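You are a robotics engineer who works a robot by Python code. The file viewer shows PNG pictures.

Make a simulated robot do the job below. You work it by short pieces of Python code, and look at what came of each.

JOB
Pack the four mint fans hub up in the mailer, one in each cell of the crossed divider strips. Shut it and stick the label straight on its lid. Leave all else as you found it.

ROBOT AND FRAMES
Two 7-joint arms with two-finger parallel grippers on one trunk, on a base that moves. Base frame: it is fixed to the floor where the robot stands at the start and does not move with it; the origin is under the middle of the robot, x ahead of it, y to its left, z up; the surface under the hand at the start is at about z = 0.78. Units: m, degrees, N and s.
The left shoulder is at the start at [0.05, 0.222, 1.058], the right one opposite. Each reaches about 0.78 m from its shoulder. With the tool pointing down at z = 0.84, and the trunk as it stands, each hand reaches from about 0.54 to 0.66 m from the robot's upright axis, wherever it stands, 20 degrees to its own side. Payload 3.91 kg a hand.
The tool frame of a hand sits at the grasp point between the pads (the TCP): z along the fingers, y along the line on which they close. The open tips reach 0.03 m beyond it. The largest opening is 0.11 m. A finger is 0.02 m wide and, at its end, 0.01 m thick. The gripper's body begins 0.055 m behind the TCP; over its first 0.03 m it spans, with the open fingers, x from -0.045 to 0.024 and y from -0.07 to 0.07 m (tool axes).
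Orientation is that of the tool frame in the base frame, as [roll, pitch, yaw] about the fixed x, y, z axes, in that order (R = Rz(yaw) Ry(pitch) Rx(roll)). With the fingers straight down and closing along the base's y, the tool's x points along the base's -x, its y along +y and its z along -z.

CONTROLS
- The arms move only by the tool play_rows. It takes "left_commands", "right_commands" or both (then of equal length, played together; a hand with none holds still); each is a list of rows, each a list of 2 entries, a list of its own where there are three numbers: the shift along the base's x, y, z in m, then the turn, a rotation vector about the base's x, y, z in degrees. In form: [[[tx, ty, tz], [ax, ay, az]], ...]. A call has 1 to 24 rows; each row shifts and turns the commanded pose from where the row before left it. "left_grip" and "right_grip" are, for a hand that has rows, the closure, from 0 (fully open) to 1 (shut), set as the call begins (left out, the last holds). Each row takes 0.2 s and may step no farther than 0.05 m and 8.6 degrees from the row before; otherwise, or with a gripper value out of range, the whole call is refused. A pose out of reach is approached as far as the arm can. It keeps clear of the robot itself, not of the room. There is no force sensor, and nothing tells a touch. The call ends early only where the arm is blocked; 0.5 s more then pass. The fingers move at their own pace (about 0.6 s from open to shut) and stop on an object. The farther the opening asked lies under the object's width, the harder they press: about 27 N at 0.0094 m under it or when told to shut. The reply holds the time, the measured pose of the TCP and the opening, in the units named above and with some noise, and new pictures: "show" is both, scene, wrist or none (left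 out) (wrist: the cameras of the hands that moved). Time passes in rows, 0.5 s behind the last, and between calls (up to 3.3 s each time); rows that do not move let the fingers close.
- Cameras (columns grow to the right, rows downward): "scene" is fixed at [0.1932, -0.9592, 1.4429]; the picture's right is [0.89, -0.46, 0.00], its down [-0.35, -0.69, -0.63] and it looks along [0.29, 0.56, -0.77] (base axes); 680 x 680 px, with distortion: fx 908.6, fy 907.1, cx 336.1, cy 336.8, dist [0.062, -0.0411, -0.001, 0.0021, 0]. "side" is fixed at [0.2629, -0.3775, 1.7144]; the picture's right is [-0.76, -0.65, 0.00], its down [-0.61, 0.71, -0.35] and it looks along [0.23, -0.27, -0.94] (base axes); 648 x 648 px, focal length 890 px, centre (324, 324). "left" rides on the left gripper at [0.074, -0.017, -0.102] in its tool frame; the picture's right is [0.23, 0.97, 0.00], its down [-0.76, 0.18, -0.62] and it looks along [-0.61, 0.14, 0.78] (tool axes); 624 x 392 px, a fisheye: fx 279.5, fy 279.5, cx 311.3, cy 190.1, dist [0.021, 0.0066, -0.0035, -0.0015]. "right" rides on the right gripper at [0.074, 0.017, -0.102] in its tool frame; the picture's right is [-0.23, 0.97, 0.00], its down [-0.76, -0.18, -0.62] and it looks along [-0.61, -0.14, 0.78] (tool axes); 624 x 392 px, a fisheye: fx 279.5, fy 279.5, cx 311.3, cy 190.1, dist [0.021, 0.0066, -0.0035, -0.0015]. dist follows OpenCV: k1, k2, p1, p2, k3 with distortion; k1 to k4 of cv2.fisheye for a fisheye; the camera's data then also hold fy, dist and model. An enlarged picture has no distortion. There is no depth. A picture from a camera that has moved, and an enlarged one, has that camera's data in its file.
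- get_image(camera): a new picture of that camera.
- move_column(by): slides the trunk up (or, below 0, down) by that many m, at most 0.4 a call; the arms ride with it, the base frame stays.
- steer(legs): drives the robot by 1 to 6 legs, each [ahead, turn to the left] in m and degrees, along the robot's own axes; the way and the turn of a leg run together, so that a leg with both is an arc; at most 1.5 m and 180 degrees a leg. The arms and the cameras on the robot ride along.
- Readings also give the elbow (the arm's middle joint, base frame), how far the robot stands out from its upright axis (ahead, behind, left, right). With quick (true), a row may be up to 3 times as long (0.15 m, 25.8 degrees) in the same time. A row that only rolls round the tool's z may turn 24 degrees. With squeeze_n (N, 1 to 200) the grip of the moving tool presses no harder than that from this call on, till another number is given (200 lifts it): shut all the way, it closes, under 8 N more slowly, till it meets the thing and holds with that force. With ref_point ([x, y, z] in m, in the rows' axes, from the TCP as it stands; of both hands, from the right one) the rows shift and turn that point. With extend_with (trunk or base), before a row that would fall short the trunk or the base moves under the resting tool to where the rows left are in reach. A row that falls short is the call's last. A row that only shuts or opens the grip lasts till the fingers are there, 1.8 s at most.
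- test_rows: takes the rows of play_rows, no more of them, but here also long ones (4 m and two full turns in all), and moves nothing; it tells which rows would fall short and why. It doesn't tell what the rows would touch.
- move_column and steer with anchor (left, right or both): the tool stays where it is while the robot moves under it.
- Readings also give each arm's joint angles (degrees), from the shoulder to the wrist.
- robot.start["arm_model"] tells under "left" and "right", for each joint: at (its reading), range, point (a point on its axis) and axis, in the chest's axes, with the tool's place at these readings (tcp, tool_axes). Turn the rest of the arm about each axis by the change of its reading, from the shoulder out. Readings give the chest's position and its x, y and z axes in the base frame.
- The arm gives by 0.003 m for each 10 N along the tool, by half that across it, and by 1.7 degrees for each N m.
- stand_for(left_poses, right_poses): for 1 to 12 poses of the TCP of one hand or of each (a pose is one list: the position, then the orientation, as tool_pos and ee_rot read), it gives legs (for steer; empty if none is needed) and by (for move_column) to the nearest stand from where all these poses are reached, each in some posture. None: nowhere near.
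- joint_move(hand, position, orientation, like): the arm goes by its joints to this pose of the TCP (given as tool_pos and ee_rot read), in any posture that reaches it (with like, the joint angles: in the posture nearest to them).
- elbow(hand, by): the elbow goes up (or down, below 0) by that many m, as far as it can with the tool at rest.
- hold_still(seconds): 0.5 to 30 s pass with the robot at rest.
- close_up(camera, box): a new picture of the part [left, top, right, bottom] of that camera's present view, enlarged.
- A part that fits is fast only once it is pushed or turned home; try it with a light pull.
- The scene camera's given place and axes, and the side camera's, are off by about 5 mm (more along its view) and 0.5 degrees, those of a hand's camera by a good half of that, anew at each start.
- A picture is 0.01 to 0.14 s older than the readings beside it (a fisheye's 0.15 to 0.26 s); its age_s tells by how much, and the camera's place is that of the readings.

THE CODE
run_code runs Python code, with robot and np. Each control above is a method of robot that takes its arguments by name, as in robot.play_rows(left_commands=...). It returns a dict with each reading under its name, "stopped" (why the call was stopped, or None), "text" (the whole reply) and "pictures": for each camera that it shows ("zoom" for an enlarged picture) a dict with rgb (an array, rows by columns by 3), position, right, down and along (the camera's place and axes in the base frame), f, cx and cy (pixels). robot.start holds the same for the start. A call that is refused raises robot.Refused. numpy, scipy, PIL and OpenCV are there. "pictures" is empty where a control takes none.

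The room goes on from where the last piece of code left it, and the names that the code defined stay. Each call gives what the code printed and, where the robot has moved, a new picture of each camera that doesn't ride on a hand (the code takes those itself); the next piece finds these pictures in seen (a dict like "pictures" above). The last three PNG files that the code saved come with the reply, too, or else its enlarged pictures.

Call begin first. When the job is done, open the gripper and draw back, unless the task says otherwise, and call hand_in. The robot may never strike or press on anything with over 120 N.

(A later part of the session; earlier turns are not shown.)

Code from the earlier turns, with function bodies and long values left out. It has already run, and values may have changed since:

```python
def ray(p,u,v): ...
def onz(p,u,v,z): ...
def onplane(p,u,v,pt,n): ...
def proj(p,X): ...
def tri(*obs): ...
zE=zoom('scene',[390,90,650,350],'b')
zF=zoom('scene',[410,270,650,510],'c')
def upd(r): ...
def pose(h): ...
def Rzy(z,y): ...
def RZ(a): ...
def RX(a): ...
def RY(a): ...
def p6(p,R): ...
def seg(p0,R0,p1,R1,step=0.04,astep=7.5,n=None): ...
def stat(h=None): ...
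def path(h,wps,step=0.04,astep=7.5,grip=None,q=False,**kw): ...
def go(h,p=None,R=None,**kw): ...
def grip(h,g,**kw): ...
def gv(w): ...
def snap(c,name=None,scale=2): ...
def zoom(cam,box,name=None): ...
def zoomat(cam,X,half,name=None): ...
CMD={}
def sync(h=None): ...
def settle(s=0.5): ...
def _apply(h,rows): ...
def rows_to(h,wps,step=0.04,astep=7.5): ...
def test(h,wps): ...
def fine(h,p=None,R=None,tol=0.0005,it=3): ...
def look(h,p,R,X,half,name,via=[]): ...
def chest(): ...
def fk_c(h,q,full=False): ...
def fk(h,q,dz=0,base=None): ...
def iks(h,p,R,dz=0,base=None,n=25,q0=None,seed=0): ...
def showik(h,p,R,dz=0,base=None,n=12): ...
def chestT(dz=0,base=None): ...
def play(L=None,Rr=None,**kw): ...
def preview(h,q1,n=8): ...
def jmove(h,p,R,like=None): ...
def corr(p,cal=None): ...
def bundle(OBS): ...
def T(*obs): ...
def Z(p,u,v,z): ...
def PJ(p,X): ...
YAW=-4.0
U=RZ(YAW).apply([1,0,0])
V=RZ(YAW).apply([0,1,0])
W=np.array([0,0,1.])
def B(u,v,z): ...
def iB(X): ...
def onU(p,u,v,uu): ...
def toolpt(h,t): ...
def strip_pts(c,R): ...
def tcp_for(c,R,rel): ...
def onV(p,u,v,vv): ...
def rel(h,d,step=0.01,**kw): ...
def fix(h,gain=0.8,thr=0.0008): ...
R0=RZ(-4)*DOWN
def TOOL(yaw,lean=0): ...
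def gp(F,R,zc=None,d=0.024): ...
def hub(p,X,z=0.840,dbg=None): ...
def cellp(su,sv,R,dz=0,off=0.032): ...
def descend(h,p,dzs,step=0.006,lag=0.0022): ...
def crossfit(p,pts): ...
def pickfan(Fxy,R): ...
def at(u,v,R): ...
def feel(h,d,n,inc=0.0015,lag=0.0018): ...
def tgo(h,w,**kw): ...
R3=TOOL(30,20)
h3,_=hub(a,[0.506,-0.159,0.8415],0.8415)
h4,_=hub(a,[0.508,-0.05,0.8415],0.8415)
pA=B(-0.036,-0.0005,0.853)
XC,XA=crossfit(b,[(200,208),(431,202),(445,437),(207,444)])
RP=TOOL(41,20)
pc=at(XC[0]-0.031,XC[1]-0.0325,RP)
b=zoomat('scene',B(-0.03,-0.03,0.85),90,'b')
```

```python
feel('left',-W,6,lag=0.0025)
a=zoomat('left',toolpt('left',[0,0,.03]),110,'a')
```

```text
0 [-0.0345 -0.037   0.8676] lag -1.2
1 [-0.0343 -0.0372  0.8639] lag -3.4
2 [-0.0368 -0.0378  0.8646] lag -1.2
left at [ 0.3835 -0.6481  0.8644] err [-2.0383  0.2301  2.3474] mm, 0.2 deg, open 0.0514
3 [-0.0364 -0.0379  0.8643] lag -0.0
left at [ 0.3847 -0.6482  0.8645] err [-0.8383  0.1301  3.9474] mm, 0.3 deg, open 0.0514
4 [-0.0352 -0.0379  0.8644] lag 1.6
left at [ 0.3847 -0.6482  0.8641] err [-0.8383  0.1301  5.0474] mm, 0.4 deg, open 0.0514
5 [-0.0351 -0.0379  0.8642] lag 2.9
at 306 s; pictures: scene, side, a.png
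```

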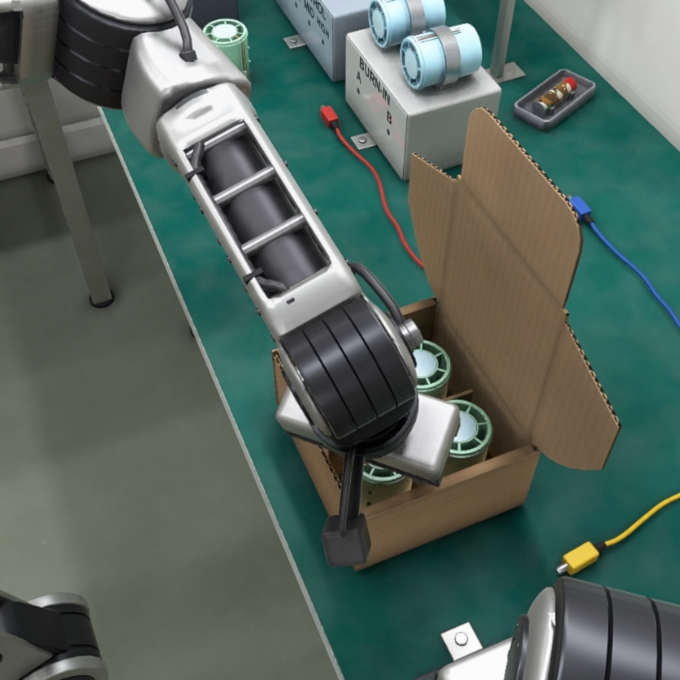

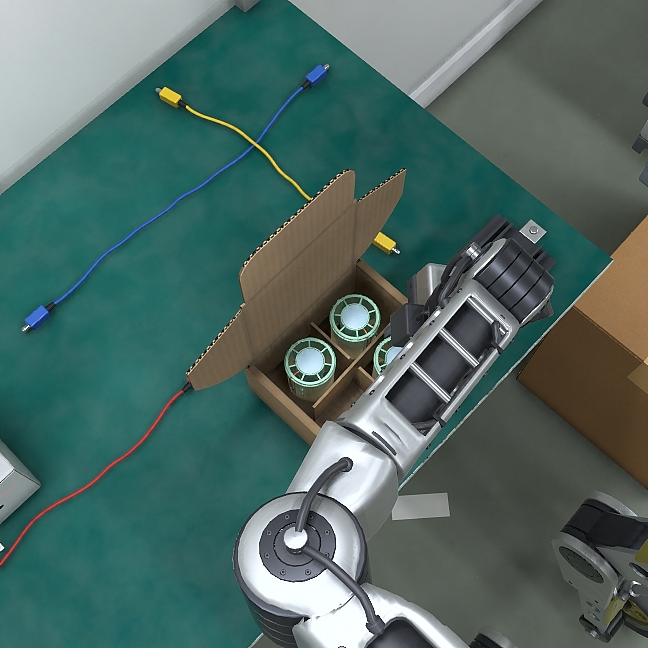

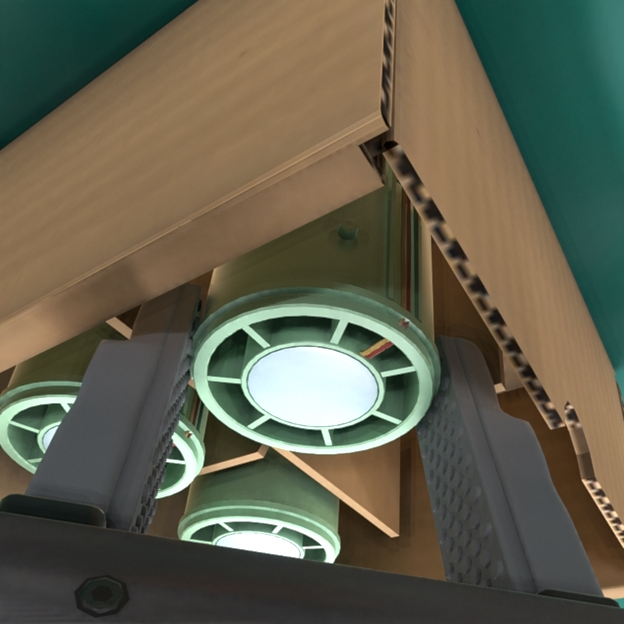

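```python
rel('left',W*.0045); settle()
grip('left',gv(0.0555)); settle(); rel('left',W*.025,step=0.005); grip('left',gv(0.062)); rel('left',W*.06,step=0.02)
R4=TOOL(30,20)
tgo('left',[([0.39,-0.52,0.96],None),([0.42,-0.33,0.96],R4),(gp(h4,R4,0.8375)+W*.075,None)],grip=gv(0.08)); settle(); stat('left')
a=zoomat('left',h4,70,'a'); h4,_=hub(a,h4,0.8415)
b=zoomat('side',B(0,0,0.84),115,'b')
```

```text
left opening 0.0552
left opening 0.0623
left at [ 0.4996 -0.0546  0.935 ] err [ 0.789   2.1803 -0.0526] mm, 0.4 deg, open 0.0803
left [0.4982, -0.0546, 0.9354] [-179.8, 19.9, -149.9] open 0.0803 q [81.5, 67.8, -91.6, 61.3, 82.5, -62.2, 28.3] el [0.1632, -0.1279, 1.1594]
hub [ 0.5036 -0.0555] r 0.0138 res 0.0001
at 316 s; pictures: scene, side, a.png, b.png
```

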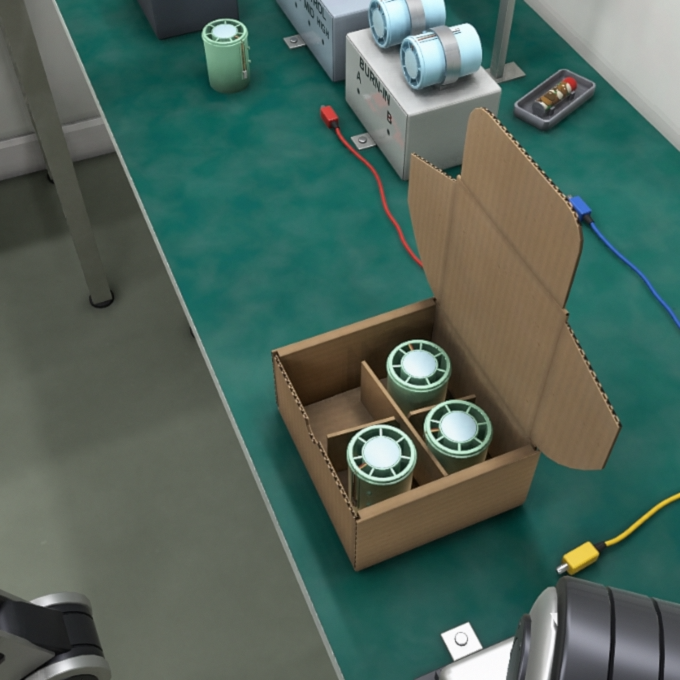

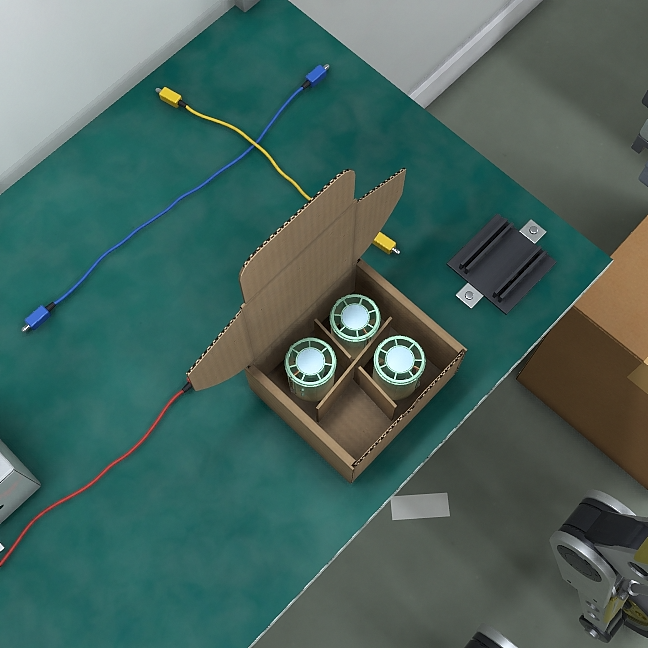

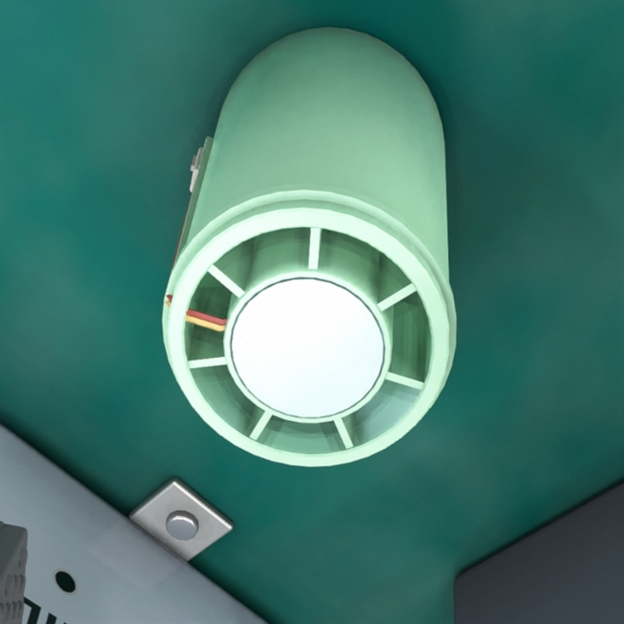

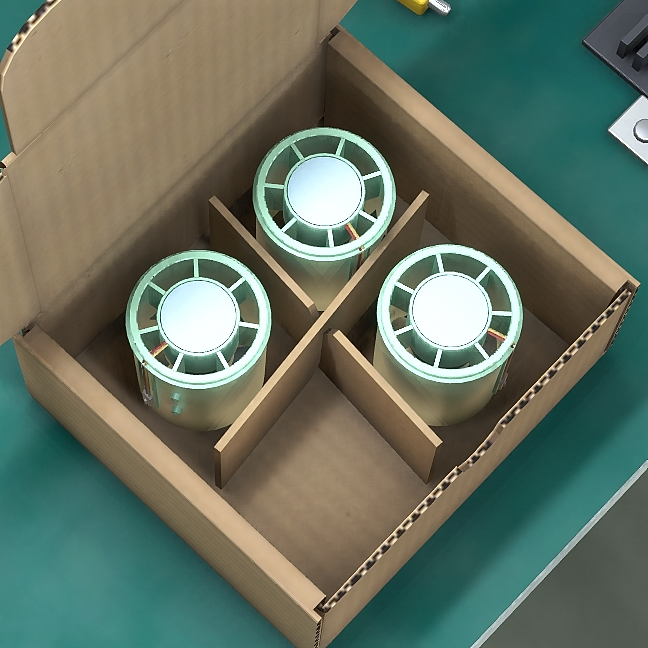

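```python
XC,XA=crossfit(b,[(212,198),(426,193),(439,443),(218,448)])
R4=TOOL(-3,20)
tgo('left',[(gp(h4,R4,0.8375)+W*.06,R4)])
d4=pickfan(h4,R4)
RP=TOOL(-49,20); pc=at(-0.0345,0.0355,RP)
tgo('left',[(CMD['left'][0]*[1,1,0]+W*.96,None),([0.42,-0.33,0.96],TOOL(-20,20)),([0.39,-0.50,0.96],RP),(pc*[1,1,0]+W*.955,RP)],step=0.03)
go('left',pc+W*.066,step=0.012); settle(); print(pose('left')[0]-CMD['left'][0]); stat('left')
a=zoomat('left',toolpt('left',[0,0,.05]),130,'a'); b=zoomat('scene',B(-0.03,0.03,0.86),90,'b')
```

```text
[[ 0.0653 -0.0062]
 [ 0.0089 -0.0638]
 [-0.0603  0.0042]
 [-0.0041  0.0614]]
centre [ 0.0024 -0.0011] angles -4.727292825581778 5.968444551351453
left at [ 0.4949 -0.0534  0.9212] err [-0.5225  1.7035  1.1474] mm, 0.1 deg, open 0.0803
left at [ 0.4948 -0.0523  0.8812] err [-0.6225  2.8035  1.1474] mm, 0.3 deg, open 0.0803
[-0.0005  0.0014  0.0015]
[-0.0011  0.0017  0.0002]
left opening 0.0515
held at [-0.0009  0.0019 -0.0001]
left at [ 0.494  -0.0523  0.8811] err [-1.4225  2.8035  1.0474] mm, 0.3 deg, open 0.0515
0.0515
left at [ 0.3848 -0.5683  0.9539] err [-0.2106  0.5623 -1.1   ] mm, 0.4 deg, open 0.0515
left at [ 0.3835 -0.5655  0.9298] err [-1.5106  3.3623  0.7474] mm, 0.4 deg, open 0.0515
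[-0.0014  0.0035  0.0007]
left [0.3836, -0.5654, 0.9298] [-179.7, 19.8, 131.2] open 0.0515 q [80.4, 37.1, -94.2, 114.5, 68.1, -67.2, 33.9] el [0.2733, -0.2386, 1.1408]
at 330 s; pictures: scene, side, a.png, b.png
```

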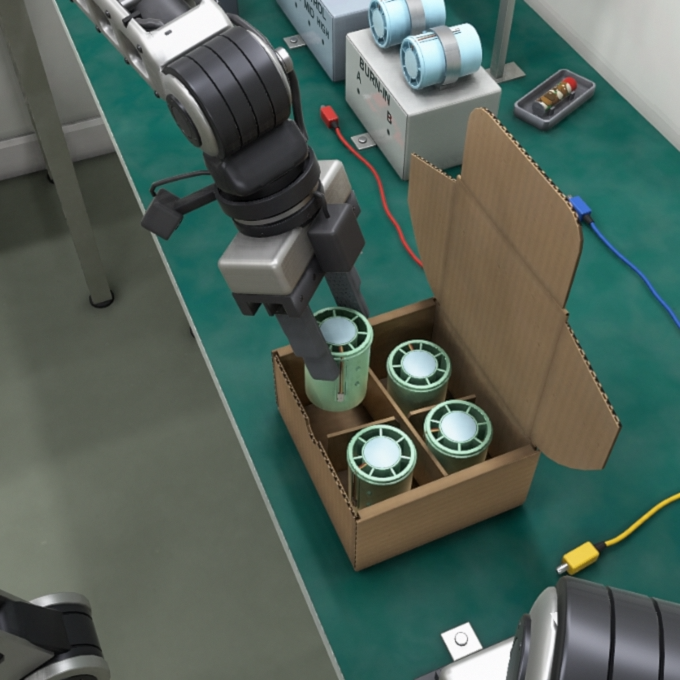

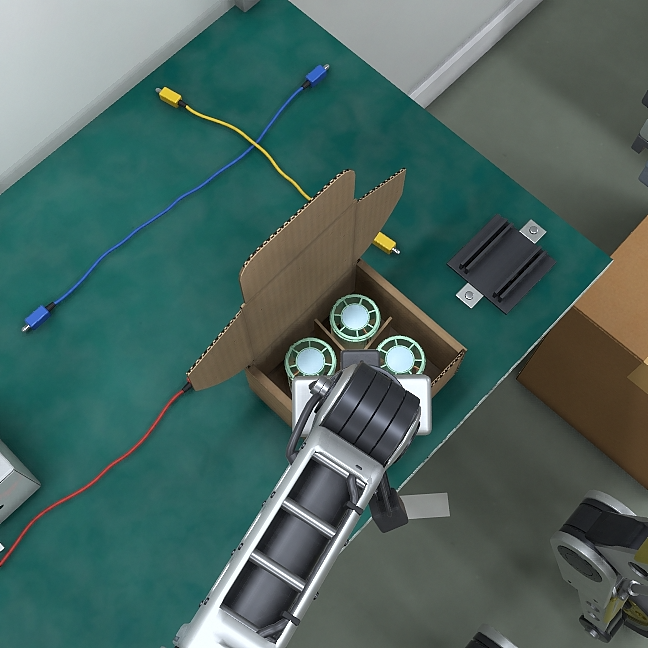

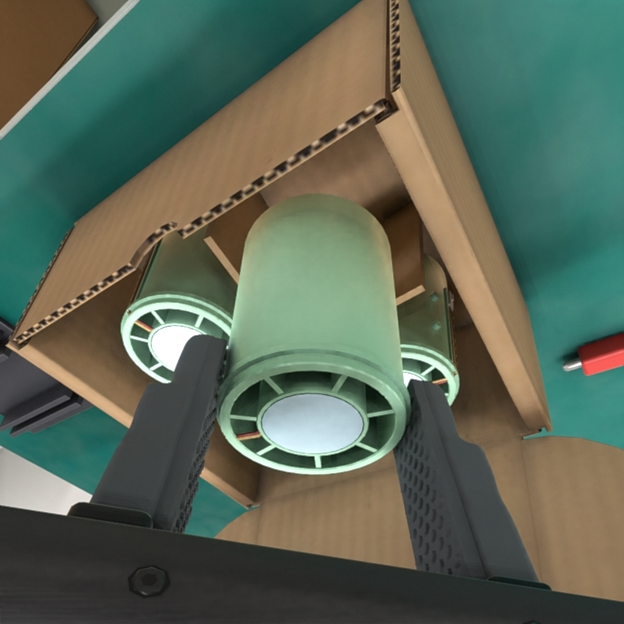

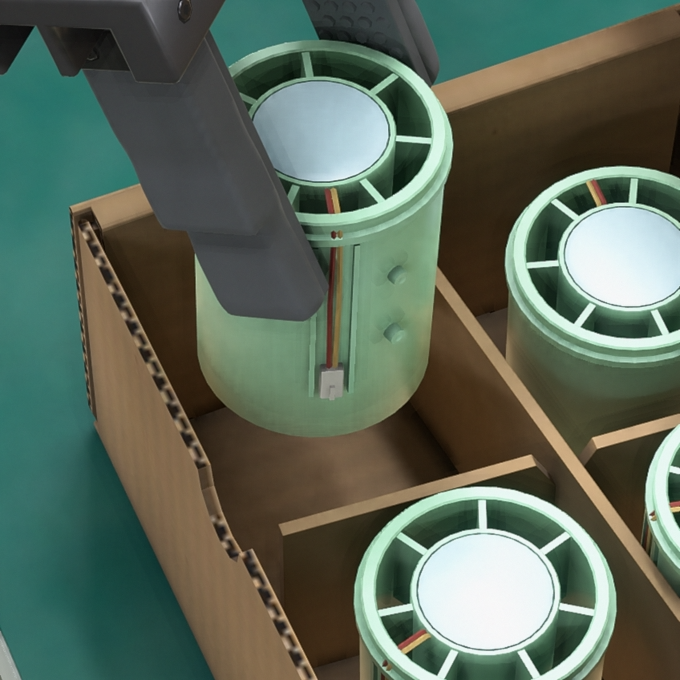

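```python
descend('left',pc-V*.001,[0.045,0.017],lag=0.004)
go('left',at(-0.0255,0.0255,RP)+W*.017,step=0.003); settle()
b=zoomat('scene',B(-0.02,0.02,0.85),90,'b')
pc=at(-0.0295,0.0315,RP)
go('left',pc+W*.017,step=0.004); descend('left',pc,[0.009],lag=0.004); print(pc[2])
feel('left',-W,9,lag=0.0032)
a=zoomat('left',toolpt('left',[0,0,.03]),110,'a')
```

```text
0.045 [-0.5  0.3  0.7]
0.017 [1.  1.5 0.2]
left at [ 0.3949 -0.5776  0.8801] err [1.6089 1.8657 0.0474] mm, 0.3 deg, open 0.0515
left at [ 0.3896 -0.5721  0.8808] err [-0.1194  1.1013  0.7474] mm, 0.3 deg, open 0.0515
0.009 [0.4 1.9 0.5]
0.8630526228988619
0 [-0.0346  0.0382  0.8707] lag -0.5
left at [ 0.3883 -0.5704  0.8698] err [-1.4194  2.8013  0.7474] mm, 0.3 deg, open 0.0515
1 [-0.0369  0.04    0.8697] lag -0.0
left at [ 0.3901 -0.5701  0.868 ] err [0.3806 3.1013 0.4474] mm, 0.3 deg, open 0.0515
2 [-0.0352  0.0403  0.8679] lag -0.3
left at [ 0.3902 -0.5703  0.8676] err [0.4806 2.9013 1.5474] mm, 0.2 deg, open 0.0515
3 [-0.0351  0.0403  0.8675] lag 0.8
left at [ 0.3908 -0.5713  0.8677] err [1.0806 1.9013 3.1474] mm, 0.1 deg, open 0.0515
4 [-0.0344  0.0393  0.8677] lag 2.5
left at [ 0.391  -0.5714  0.8673] err [1.2806 1.8013 4.2474] mm, 0.3 deg, open 0.0515
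5 [-0.0355  0.0393  0.8662] lag 2.5
left at [ 0.3908 -0.5721  0.867 ] err [1.0806 1.1013 5.4474] mm, 0.5 deg, open 0.0515
6 [-0.0343  0.0384  0.8669] lag 4.7
at 345 s; pictures: scene, side, b.png, a.png
```

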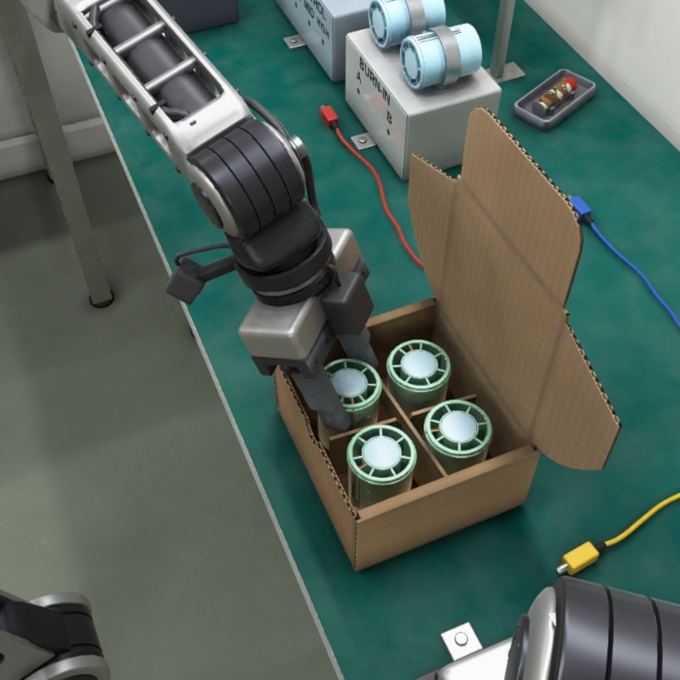

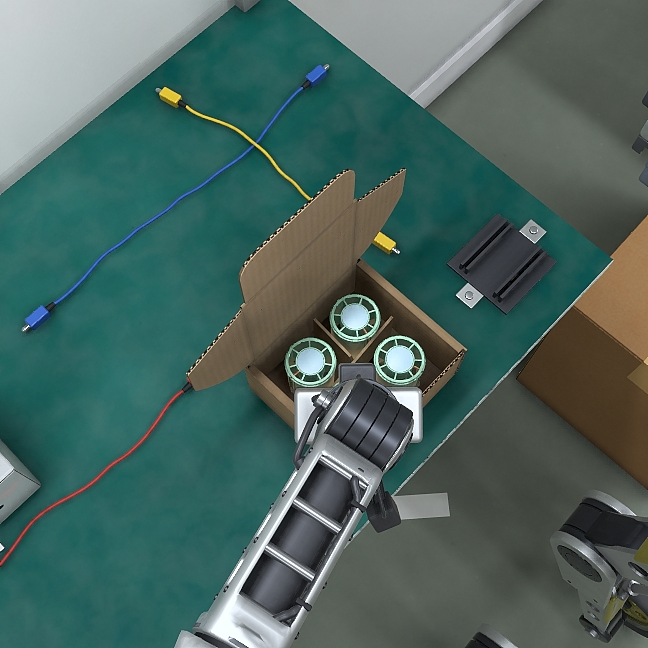

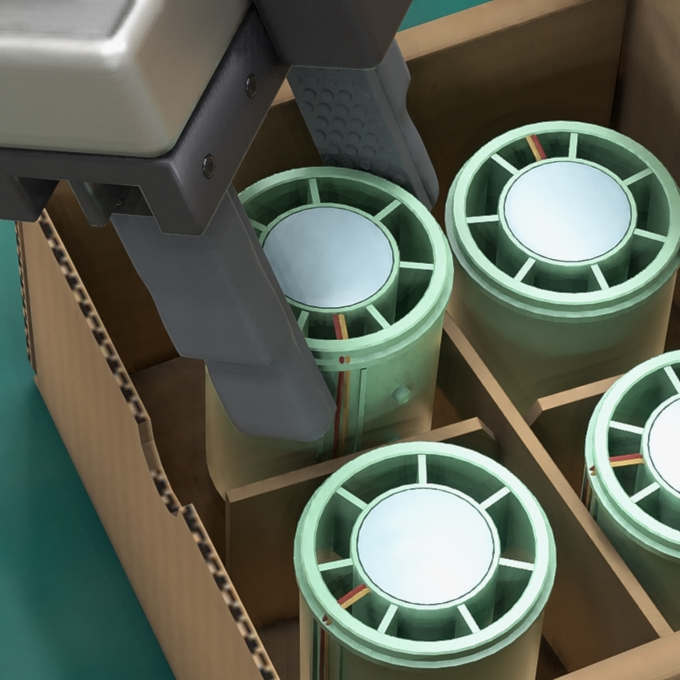

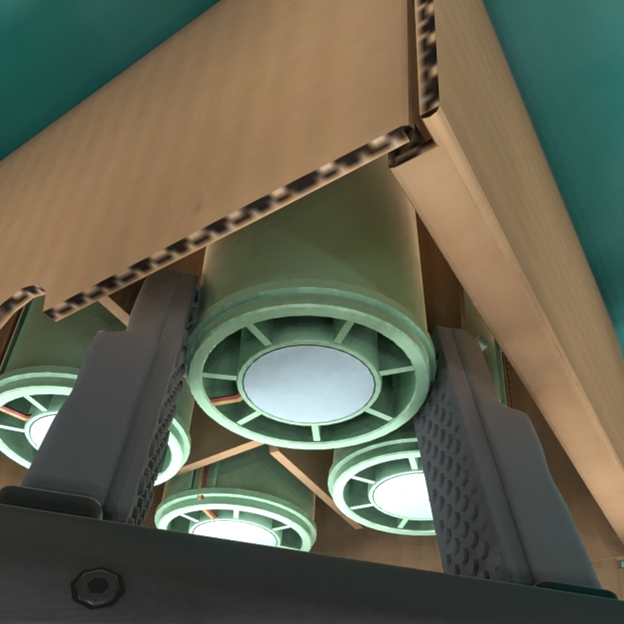

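```python
rel('left',W*.0055); settle()
grip('left',gv(0.0555)); settle(); rel('left',W*.025,step=0.005); grip('left',gv(0.062)); rel('left',W*.06,step=0.02)
tgo('left',[([0.39,-0.50,0.97],None),([0.38,-0.33,0.97],TOOL(-20,10))]); settle()
b=zoomat('side',B(0,0,0.84),115,'b'); c=zoomat('scene',B(0,0,0.84),150,'c')
```

```text
left opening 0.0552
left opening 0.0624
left at [ 0.3809 -0.3291  0.9716] err [0.9 0.9 1.6] mm, 0.3 deg, open 0.0624
at 352 s; pictures: scene, side, b.png, c.png
```

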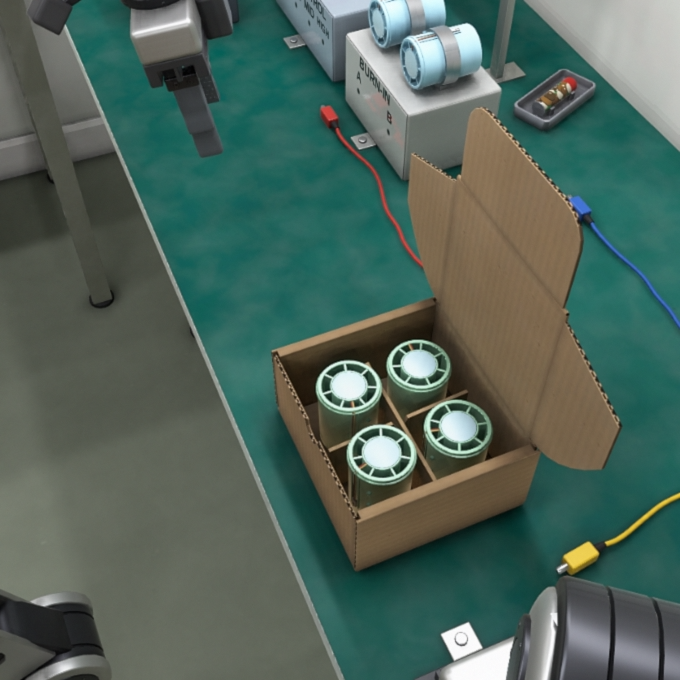

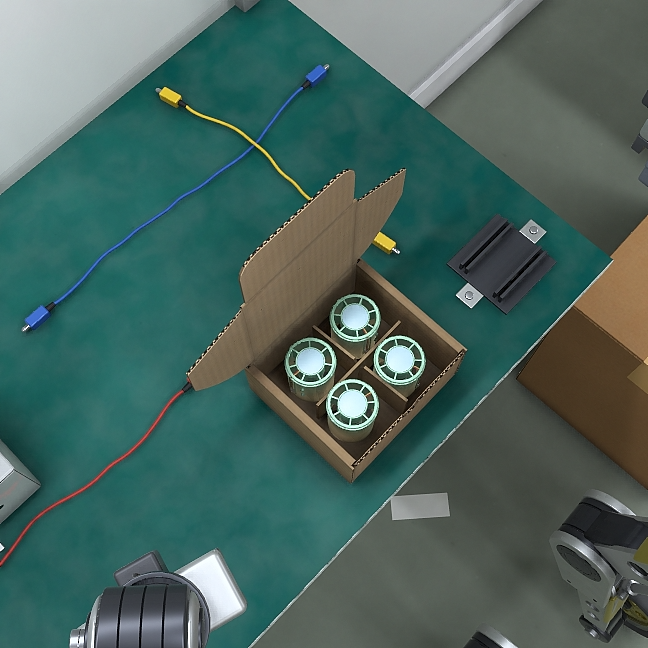

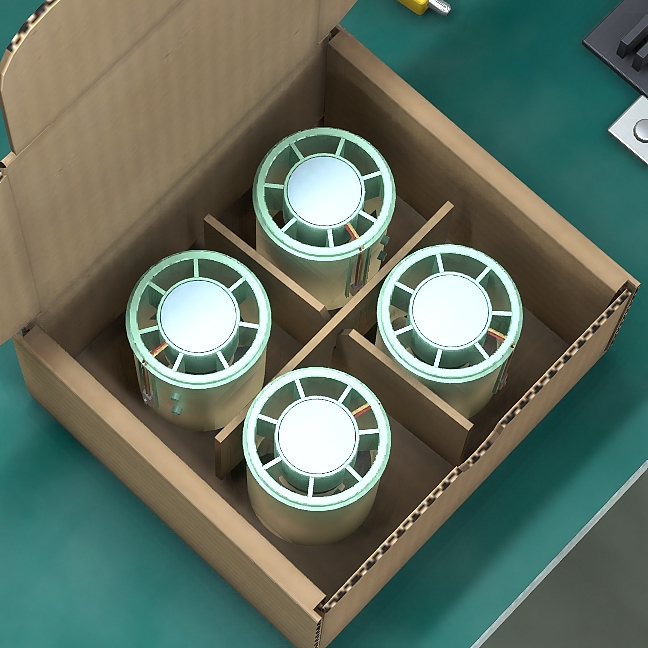

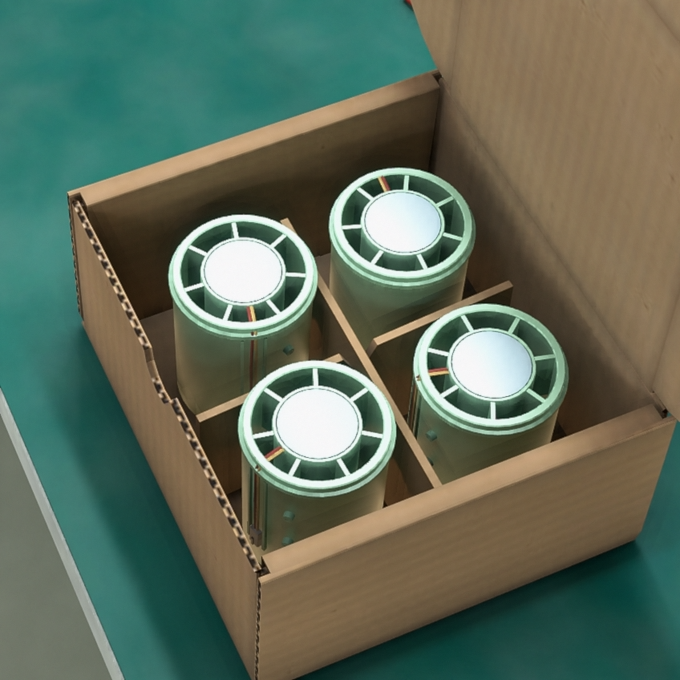

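```python
XC,XA=crossfit(b,[(207,216),(451,204),(471,427),(218,439)])
for (u,v),(u2,v2) in zip([(324,190),(198,315),(450,310),(316,435)],[(492,364),(402,222),(317,423),(242,270)]): print('fan',iB(T((b,u,v),(c,u2,v2))[0]))
print('A ends tri',iB(T((b,207,216),(c,510,284))[0]),iB(T((b,471,427),(c,197,418))[0]),iB(T((b,218,439),(c,285,220))[0]))
lidu=0.0727
print('flap',[np.round(onU(zE,u,v,lidu)[1:],4) for u,v in[(190,228),(200,150),(208,85),(215,64),(228,51),(240,52),(462,298),(480,325),(492,360),(497,400),(453,572)]])
print('wingR',[np.round(onU(zF,u,v,lidu)[1:],4) for u,v in[(441,152),(588,447),(541,567),(490,569),(425,552),(368,515),(342,480)]])
print('wingL',[np.round(onU(zE,u,v,lidu)[1:],4) for u,v in[(178,241),(62,168),(53,288),(95,470),(133,560)]])
print('hinge',onU(zF,342,481,lidu),onU(zF,96,116,lidu),'front crease',onU(zF,437,125,lidu),onU(zE,190,238,lidu))
```

```text
[[ 0.0616  0.0002]
 [-0.0008 -0.0671]
 [-0.0646 -0.0084]
 [-0.0018  0.059 ]]
centre [-0.0014 -0.004 ] angles 3.8951726328276806 0.45229579962369826
fan [ 0.0347 -0.0349  0.847 ]
fan [0.0339 0.0327 0.8472]
fan [-0.0307 -0.0329  0.8474]
fan [-0.0283  0.0355  0.8478]
A ends tri [ 0.0619 -0.0001  0.8351] [-0.0645 -0.0085  0.8363] [-0.0013  0.0587  0.8353]
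flap [array([0.0654, 1.0071]), array([0.0654, 1.034 ]), array([0.0655, 1.055 ]), array([0.0635, 1.063 ]), array([0.0583, 1.0705]), array([0.0529, 1.0739]), array([-0.0489,  1.0766]), array([-0.0568,  1.0752]), array([-0.0634,  1.0704]), array([-0.0683,  1.0624]), array([-0.0695,  1.0053])]
wingR [array([-0.0754,  0.9973]), array([-0.1434,  0.9719]), array([-0.144,  0.923]), array([-0.1304,  0.9014]), array([-0.1093,  0.8774]), array([-0.0866,  0.8617]), array([-0.0737,  0.8603])]
wingL [array([0.0706, 0.9982]), array([0.1404, 0.9717]), array([0.1406, 0.9229]), array([0.1034, 0.8746]), array([0.0739, 0.8608])]
hinge [ 0.0727 -0.0738  0.86  ] [0.0727 0.0683 0.8583] front crease [ 0.0727 -0.0719  1.0028] [0.0727 0.0647 1.004 ]
at 352 s; pictures: none, as the robot has not moved
```

```python
pz=B(0.0,-0.0015,0.869)
tgo('right',[(B(-0.07,-0.08,0.97),R0),(pz+W*.04,None)],grip=1.0); print(fix('right'))
go('right',pz+W*.012,step=0.008); print(fix('right',gain=0.5))
go('right',pz+W*.003,step=0.003); feel('right',-W,6,lag=0.002)
p0=pose('right')[0]
rel('right',U*.0045+V*.0035,step=0.0015); settle(); print(iB(pose('right')[0])-iB(p0))
rel('right',W*.06,step=0.01)
tgo('right',[(B(-0.08,-0.10,0.97),None),([0.30,-0.92,0.98],None)])
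b=zoomat('side',B(0,0,0.84),115,'b')
```

```text
right at [ 0.4244 -0.613   0.9095] err [2.1692 1.3738 0.5   ] mm, 0.5 deg, open 0.0
[1.4 0.5 0.6]
right at [ 0.4222 -0.6145  0.8823] err [-0.0308 -0.1262  1.3   ] mm, 0.1 deg, open 0.0
[-0.2 -0.2  1.7]
right at [ 0.4222 -0.6153  0.872 ] err [-0.0308 -0.9262  0.    ] mm, 0.1 deg, open 0.0
0 [-0.0008 -0.0026  0.8712] lag 0.6
1 [-0.0013 -0.0019  0.87  ] lag 0.9
2 [ 0.0001 -0.0027  0.8682] lag 0.6
3 [ 0.     -0.0026  0.8682] lag 2.1
right at [ 0.425  -0.6126  0.869 ] err [-1.964  -1.4038  3.    ] mm, 0.4 deg, open 0.0
[0.0029 0.0033 0.0008]
right at [ 0.301  -0.9174  0.9774] err [ 1.   2.6 -2.6] mm, 0.2 deg, open 0.0
at 370 s; pictures: scene, side, b.png
```

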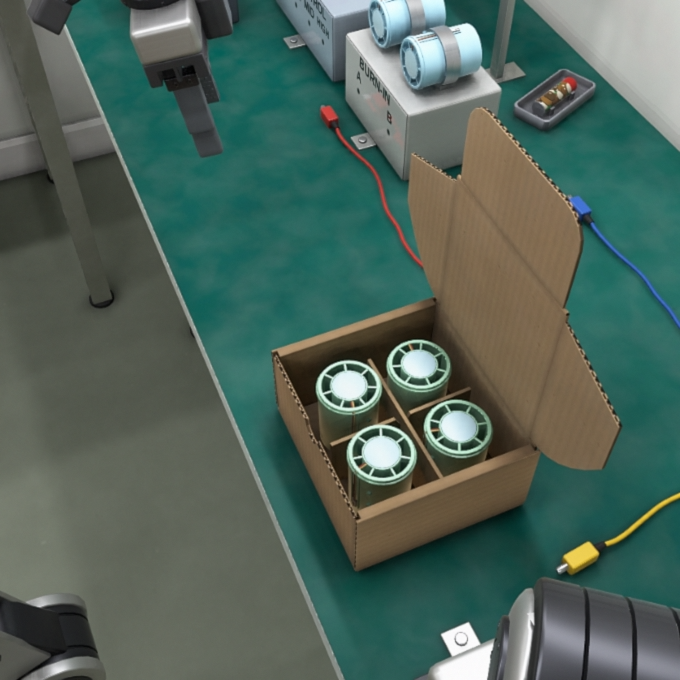

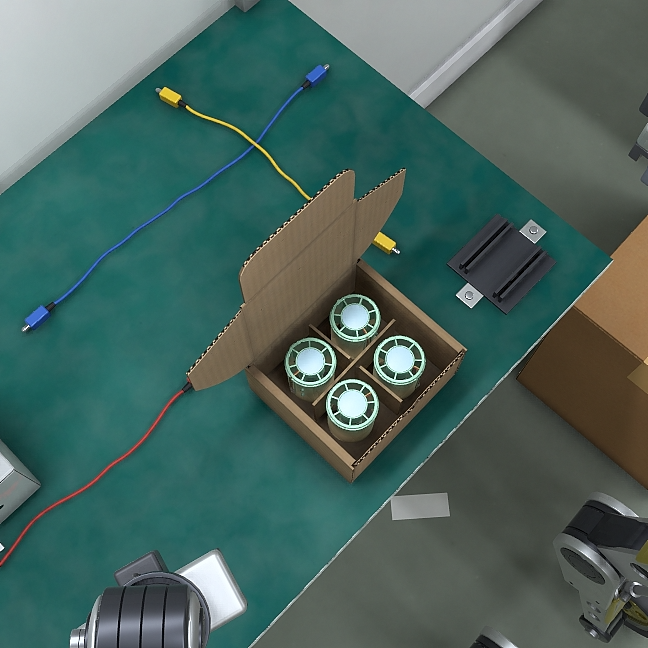

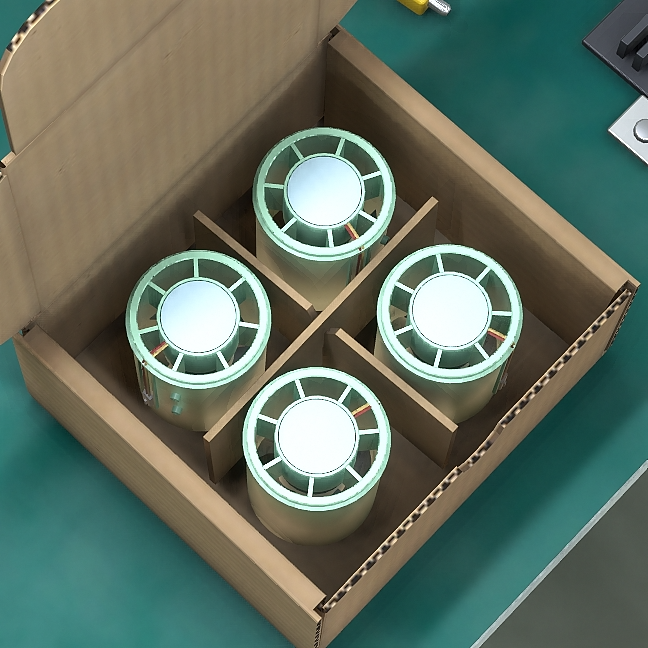

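```python
def wingpose(side,th,depth=0.052,z=0.962,lean=30,back=0.0):
    # side +1 left, -1 right; th fold angle; lid upright
    cr=B(0.0735,side*0.072,z)
    d=-U*np.sin(np.radians(th))+side*V*np.cos(np.radians(th))
    R=TOOL(YAW+side*(th-90),lean)
    return cr+d*depth-R.apply([0,0,0.022+back]),R
w=[wingpose(1,0,back=0.05)]
print(w[0][0]); test('left',w+[wingpose(1,t) for t in (0,30,60,90,120,135)])
tgo('left',[([0.42,-0.36,1.03],TOOL(-60,20))]+w,grip=gv(0.03)); settle(); stat('left')
a=zoomat('left',B(0.0735,0.11,0.96),130,'a')
```

```text
[ 0.5068 -0.4584  1.0244]
every row is in reach
left at [ 0.5085 -0.4566  1.026 ] err [1.6825 1.7943 1.6462] mm, 0.4 deg, open 0.0305
left [0.5082, -0.4572, 1.0266] [-179.9, 29.8, 86.1] open 0.0305 q [83.8, 41.3, -79.4, 73.7, 109.7, -80.1, -61.4] el [0.2642, -0.2203, 1.1697]
at 373 s; pictures: scene, side, a.png
```

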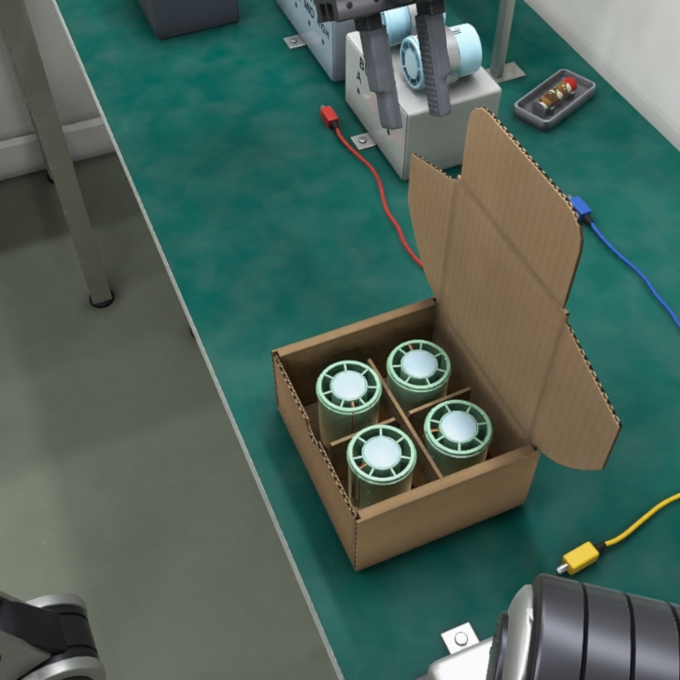

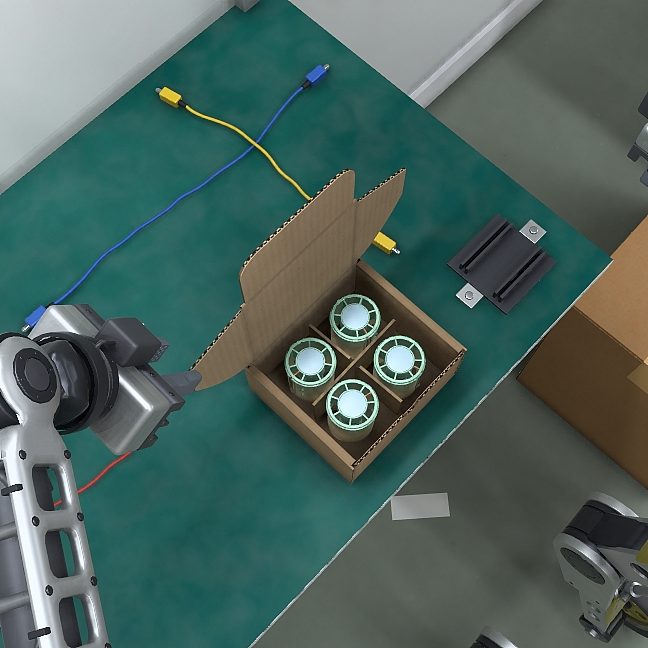

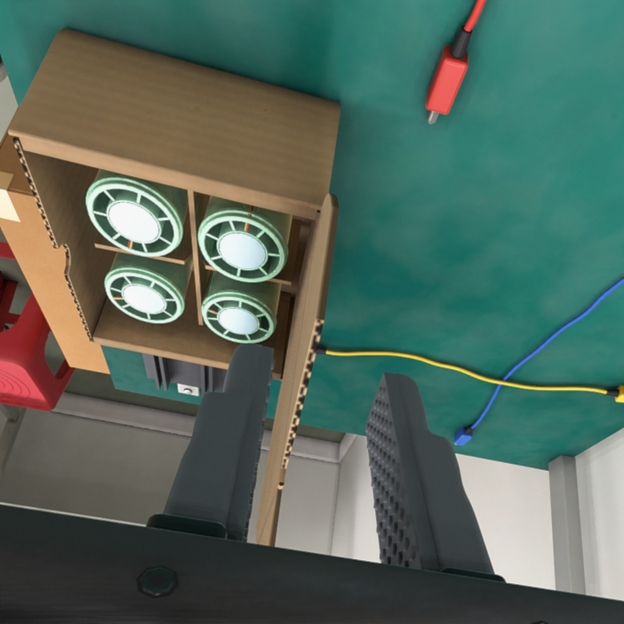

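```python
go('left',*wingpose(1,0),step=0.012); grip('left',gv(0.005),squeeze_n=8); settle()
path('left',[wingpose(1,t) for t in np.arange(7.5,61,7.5)],astep=8); settle(); stat('left')
a=zoomat('scene',B(0.04,0.09,0.95),140,'a'); b=zoomat('side',B(0.04,0.07,0.95),130,'b')
```

```text
left at [ 0.5056 -0.4821  0.9822] err [0.5264 1.2334 1.1474] mm, 0.3 deg, open 0.0305
left opening 0.0052
left at [ 0.4483 -0.5087  0.9818] err [-0.1495  2.2508  0.7474] mm, 0.2 deg, open 0.0053
left [0.4483, -0.5088, 0.9819] [179.8, 30.1, 145.8] open 0.0052 q [81.3, 47.3, -88.4, 113.4, 64.3, -63.5, 38.5] el [0.246, -0.196, 1.1586]
at 380 s; pictures: scene, side, a.png, b.png
```

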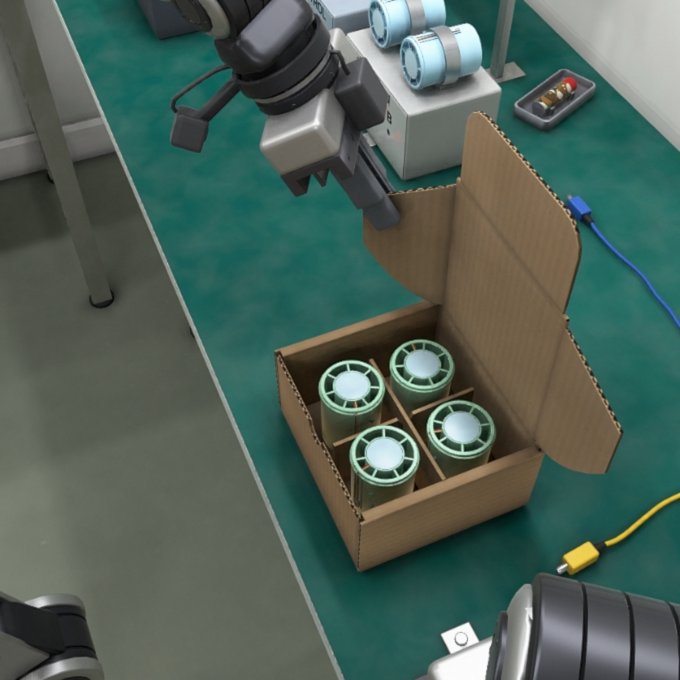

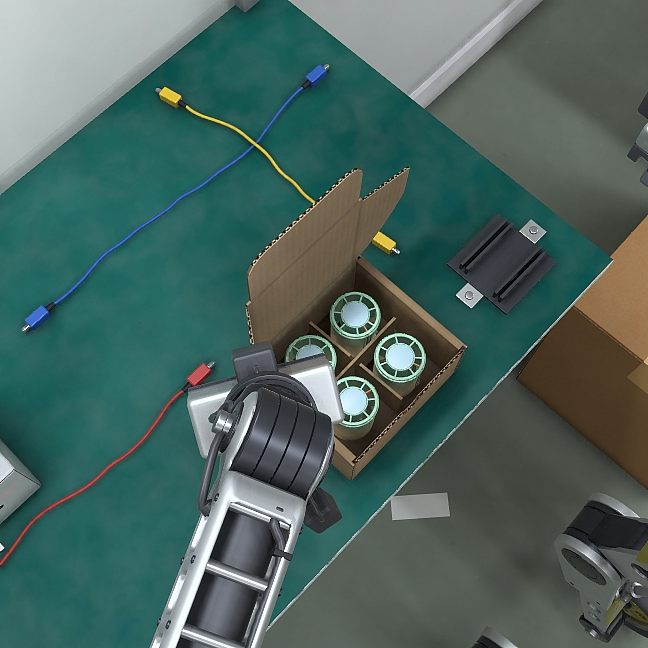

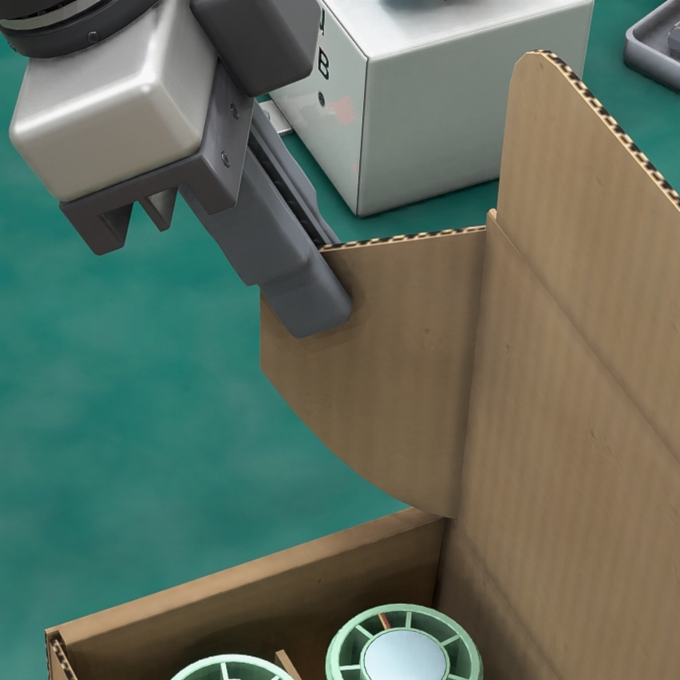

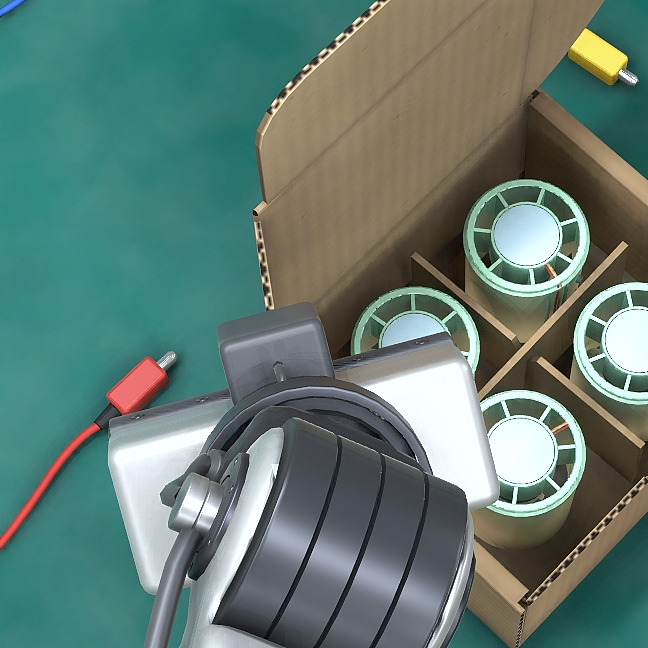

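```python
path('left',[wingpose(1,t) for t in np.arange(65,131,5)],astep=8); settle(1.5); stat('left')
a=zoomat('scene',B(0.04,0.03,0.95),160,'a')
grip('left',gv(0.03)); p,R=CMD['left']; go('left',p-R.apply([0,0,0.06]),step=0.012)
tgo('left',[([0.36,-0.45,1.05],TOOL(-20,15))]); settle()
b=zoomat('side',B(0.03,0.0,0.93),170,'b'); c=zoomat('scene',B(0.03,0.0,0.93),230,'c')
```

```text
left at [ 0.4478 -0.5821  0.9822] err [-1.9108  1.1104  1.1474] mm, 0.1 deg, open 0.0055
left [0.4477, -0.5821, 0.9822] [-179.8, 30.0, -143.9] open 0.0054 q [80.9, 13.5, -88.1, 94.4, 54.1, -104.2, 115.2] el [0.3149, -0.3547, 1.1479]
left opening 0.03
left at [ 0.4266 -0.5982  1.0322] err [ 1.1597  2.6439 -0.8141] mm, 0.3 deg, open 0.0303
left at [ 0.3589 -0.45    1.0509] err [-1.1  0.   0.9] mm, 0.3 deg, open 0.0303
at 389 s; pictures: scene, side, a.png, b.png, c.png
```

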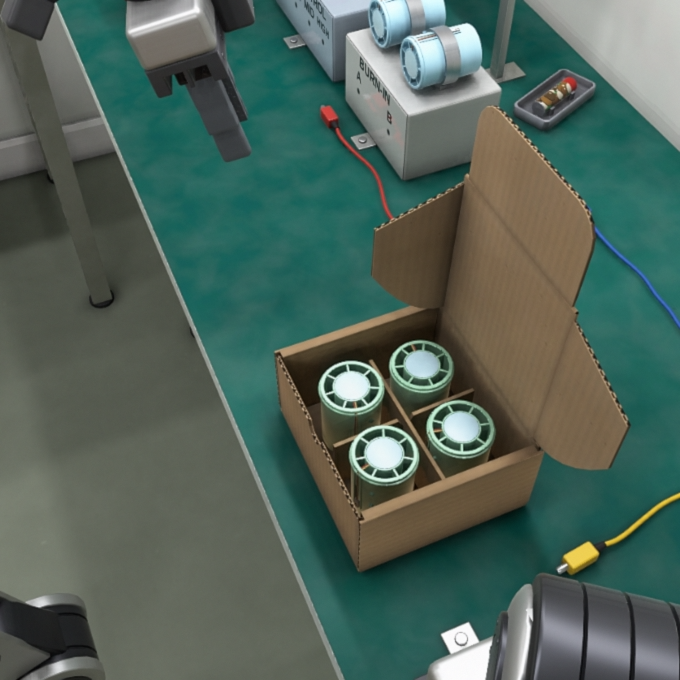

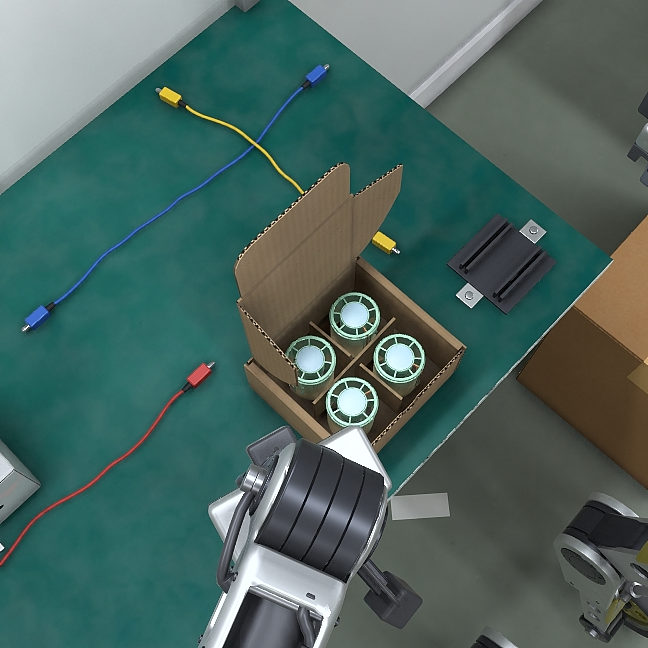

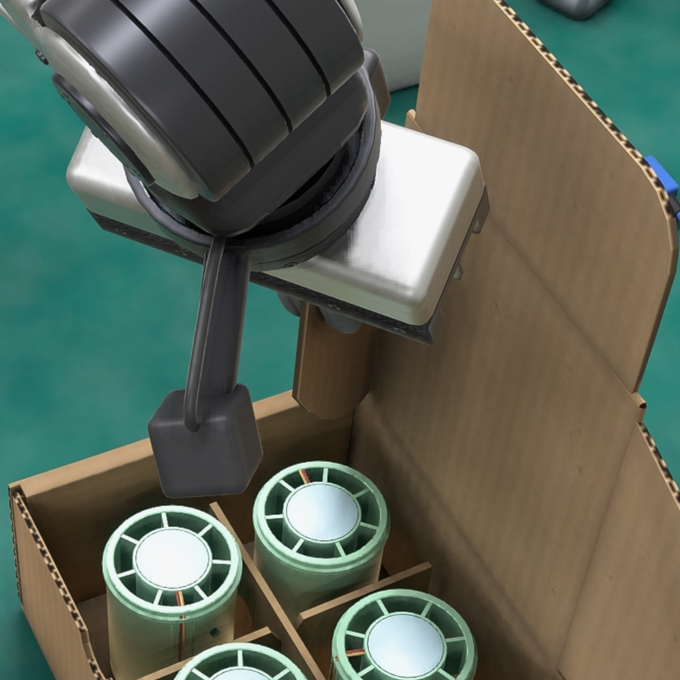

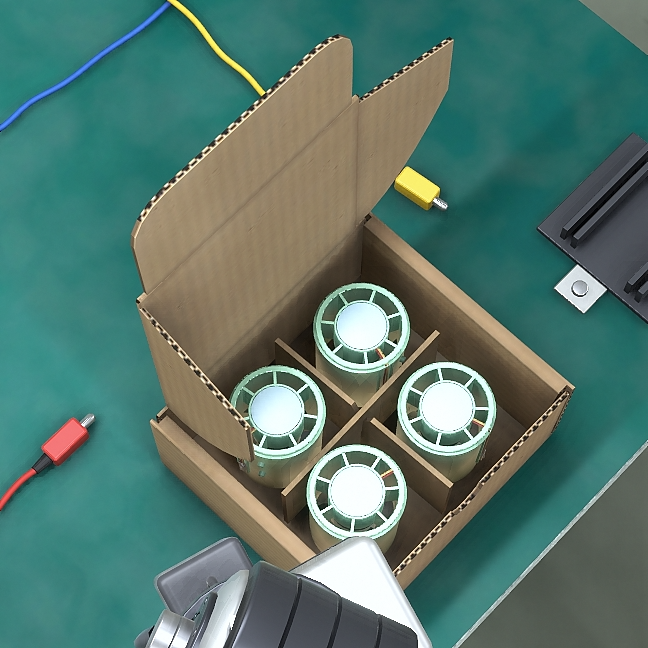

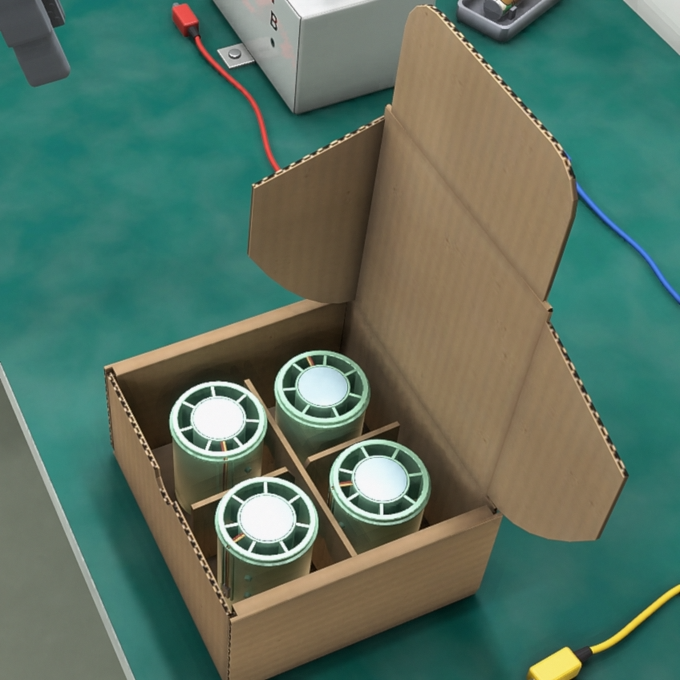

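```python
def TB(*o):
    X,e=T(*o); return np.round(iB(X),4),e
for k,(p1,p2) in dict(FR=((575,388),(231,619)),BR=((371,214),(502,514)),lidL=((139,298),(388,107)),lidR=((356,97),(549,306)),wLtip=((246,424),(253,186)),wL2=((253,459),(249,255)),wRtip=((452,39),(626,474)),wR2=((447,78),(597,540))).items(): print(k,*TB((b,*p1),(c,*p2)))
print('FL',iB(Z(c,105,368,0.8587)),'BL',iB(Z(b,151,421,0.8561)))
```

```text
FR [-0.0729 -0.0859  0.86  ] [0.0004, 0.0004]
BR [ 0.0769 -0.0851  0.8577] [0.0011, 0.0011]
lidL [0.0803 0.0709 1.0019] [0.0003, 0.0003]
lidR [ 0.0807 -0.0724  1.0032] [0.0003, 0.0003]
wLtip [0.0097 0.0738 0.973 ] [0.0006, 0.0006]
wL2 [0.0079 0.0739 0.9232] [0.0003, 0.0003]
wRtip [ 0.0803 -0.1431  0.9712] [0.0004, 0.0004]
wR2 [ 0.0796 -0.1455  0.9246] [0.0022, 0.0022]
FL [-0.0735  0.0825  0.8587] BL [0.0771 0.0845 0.8561]
at 389 s; pictures: none, as the robot has not moved
```

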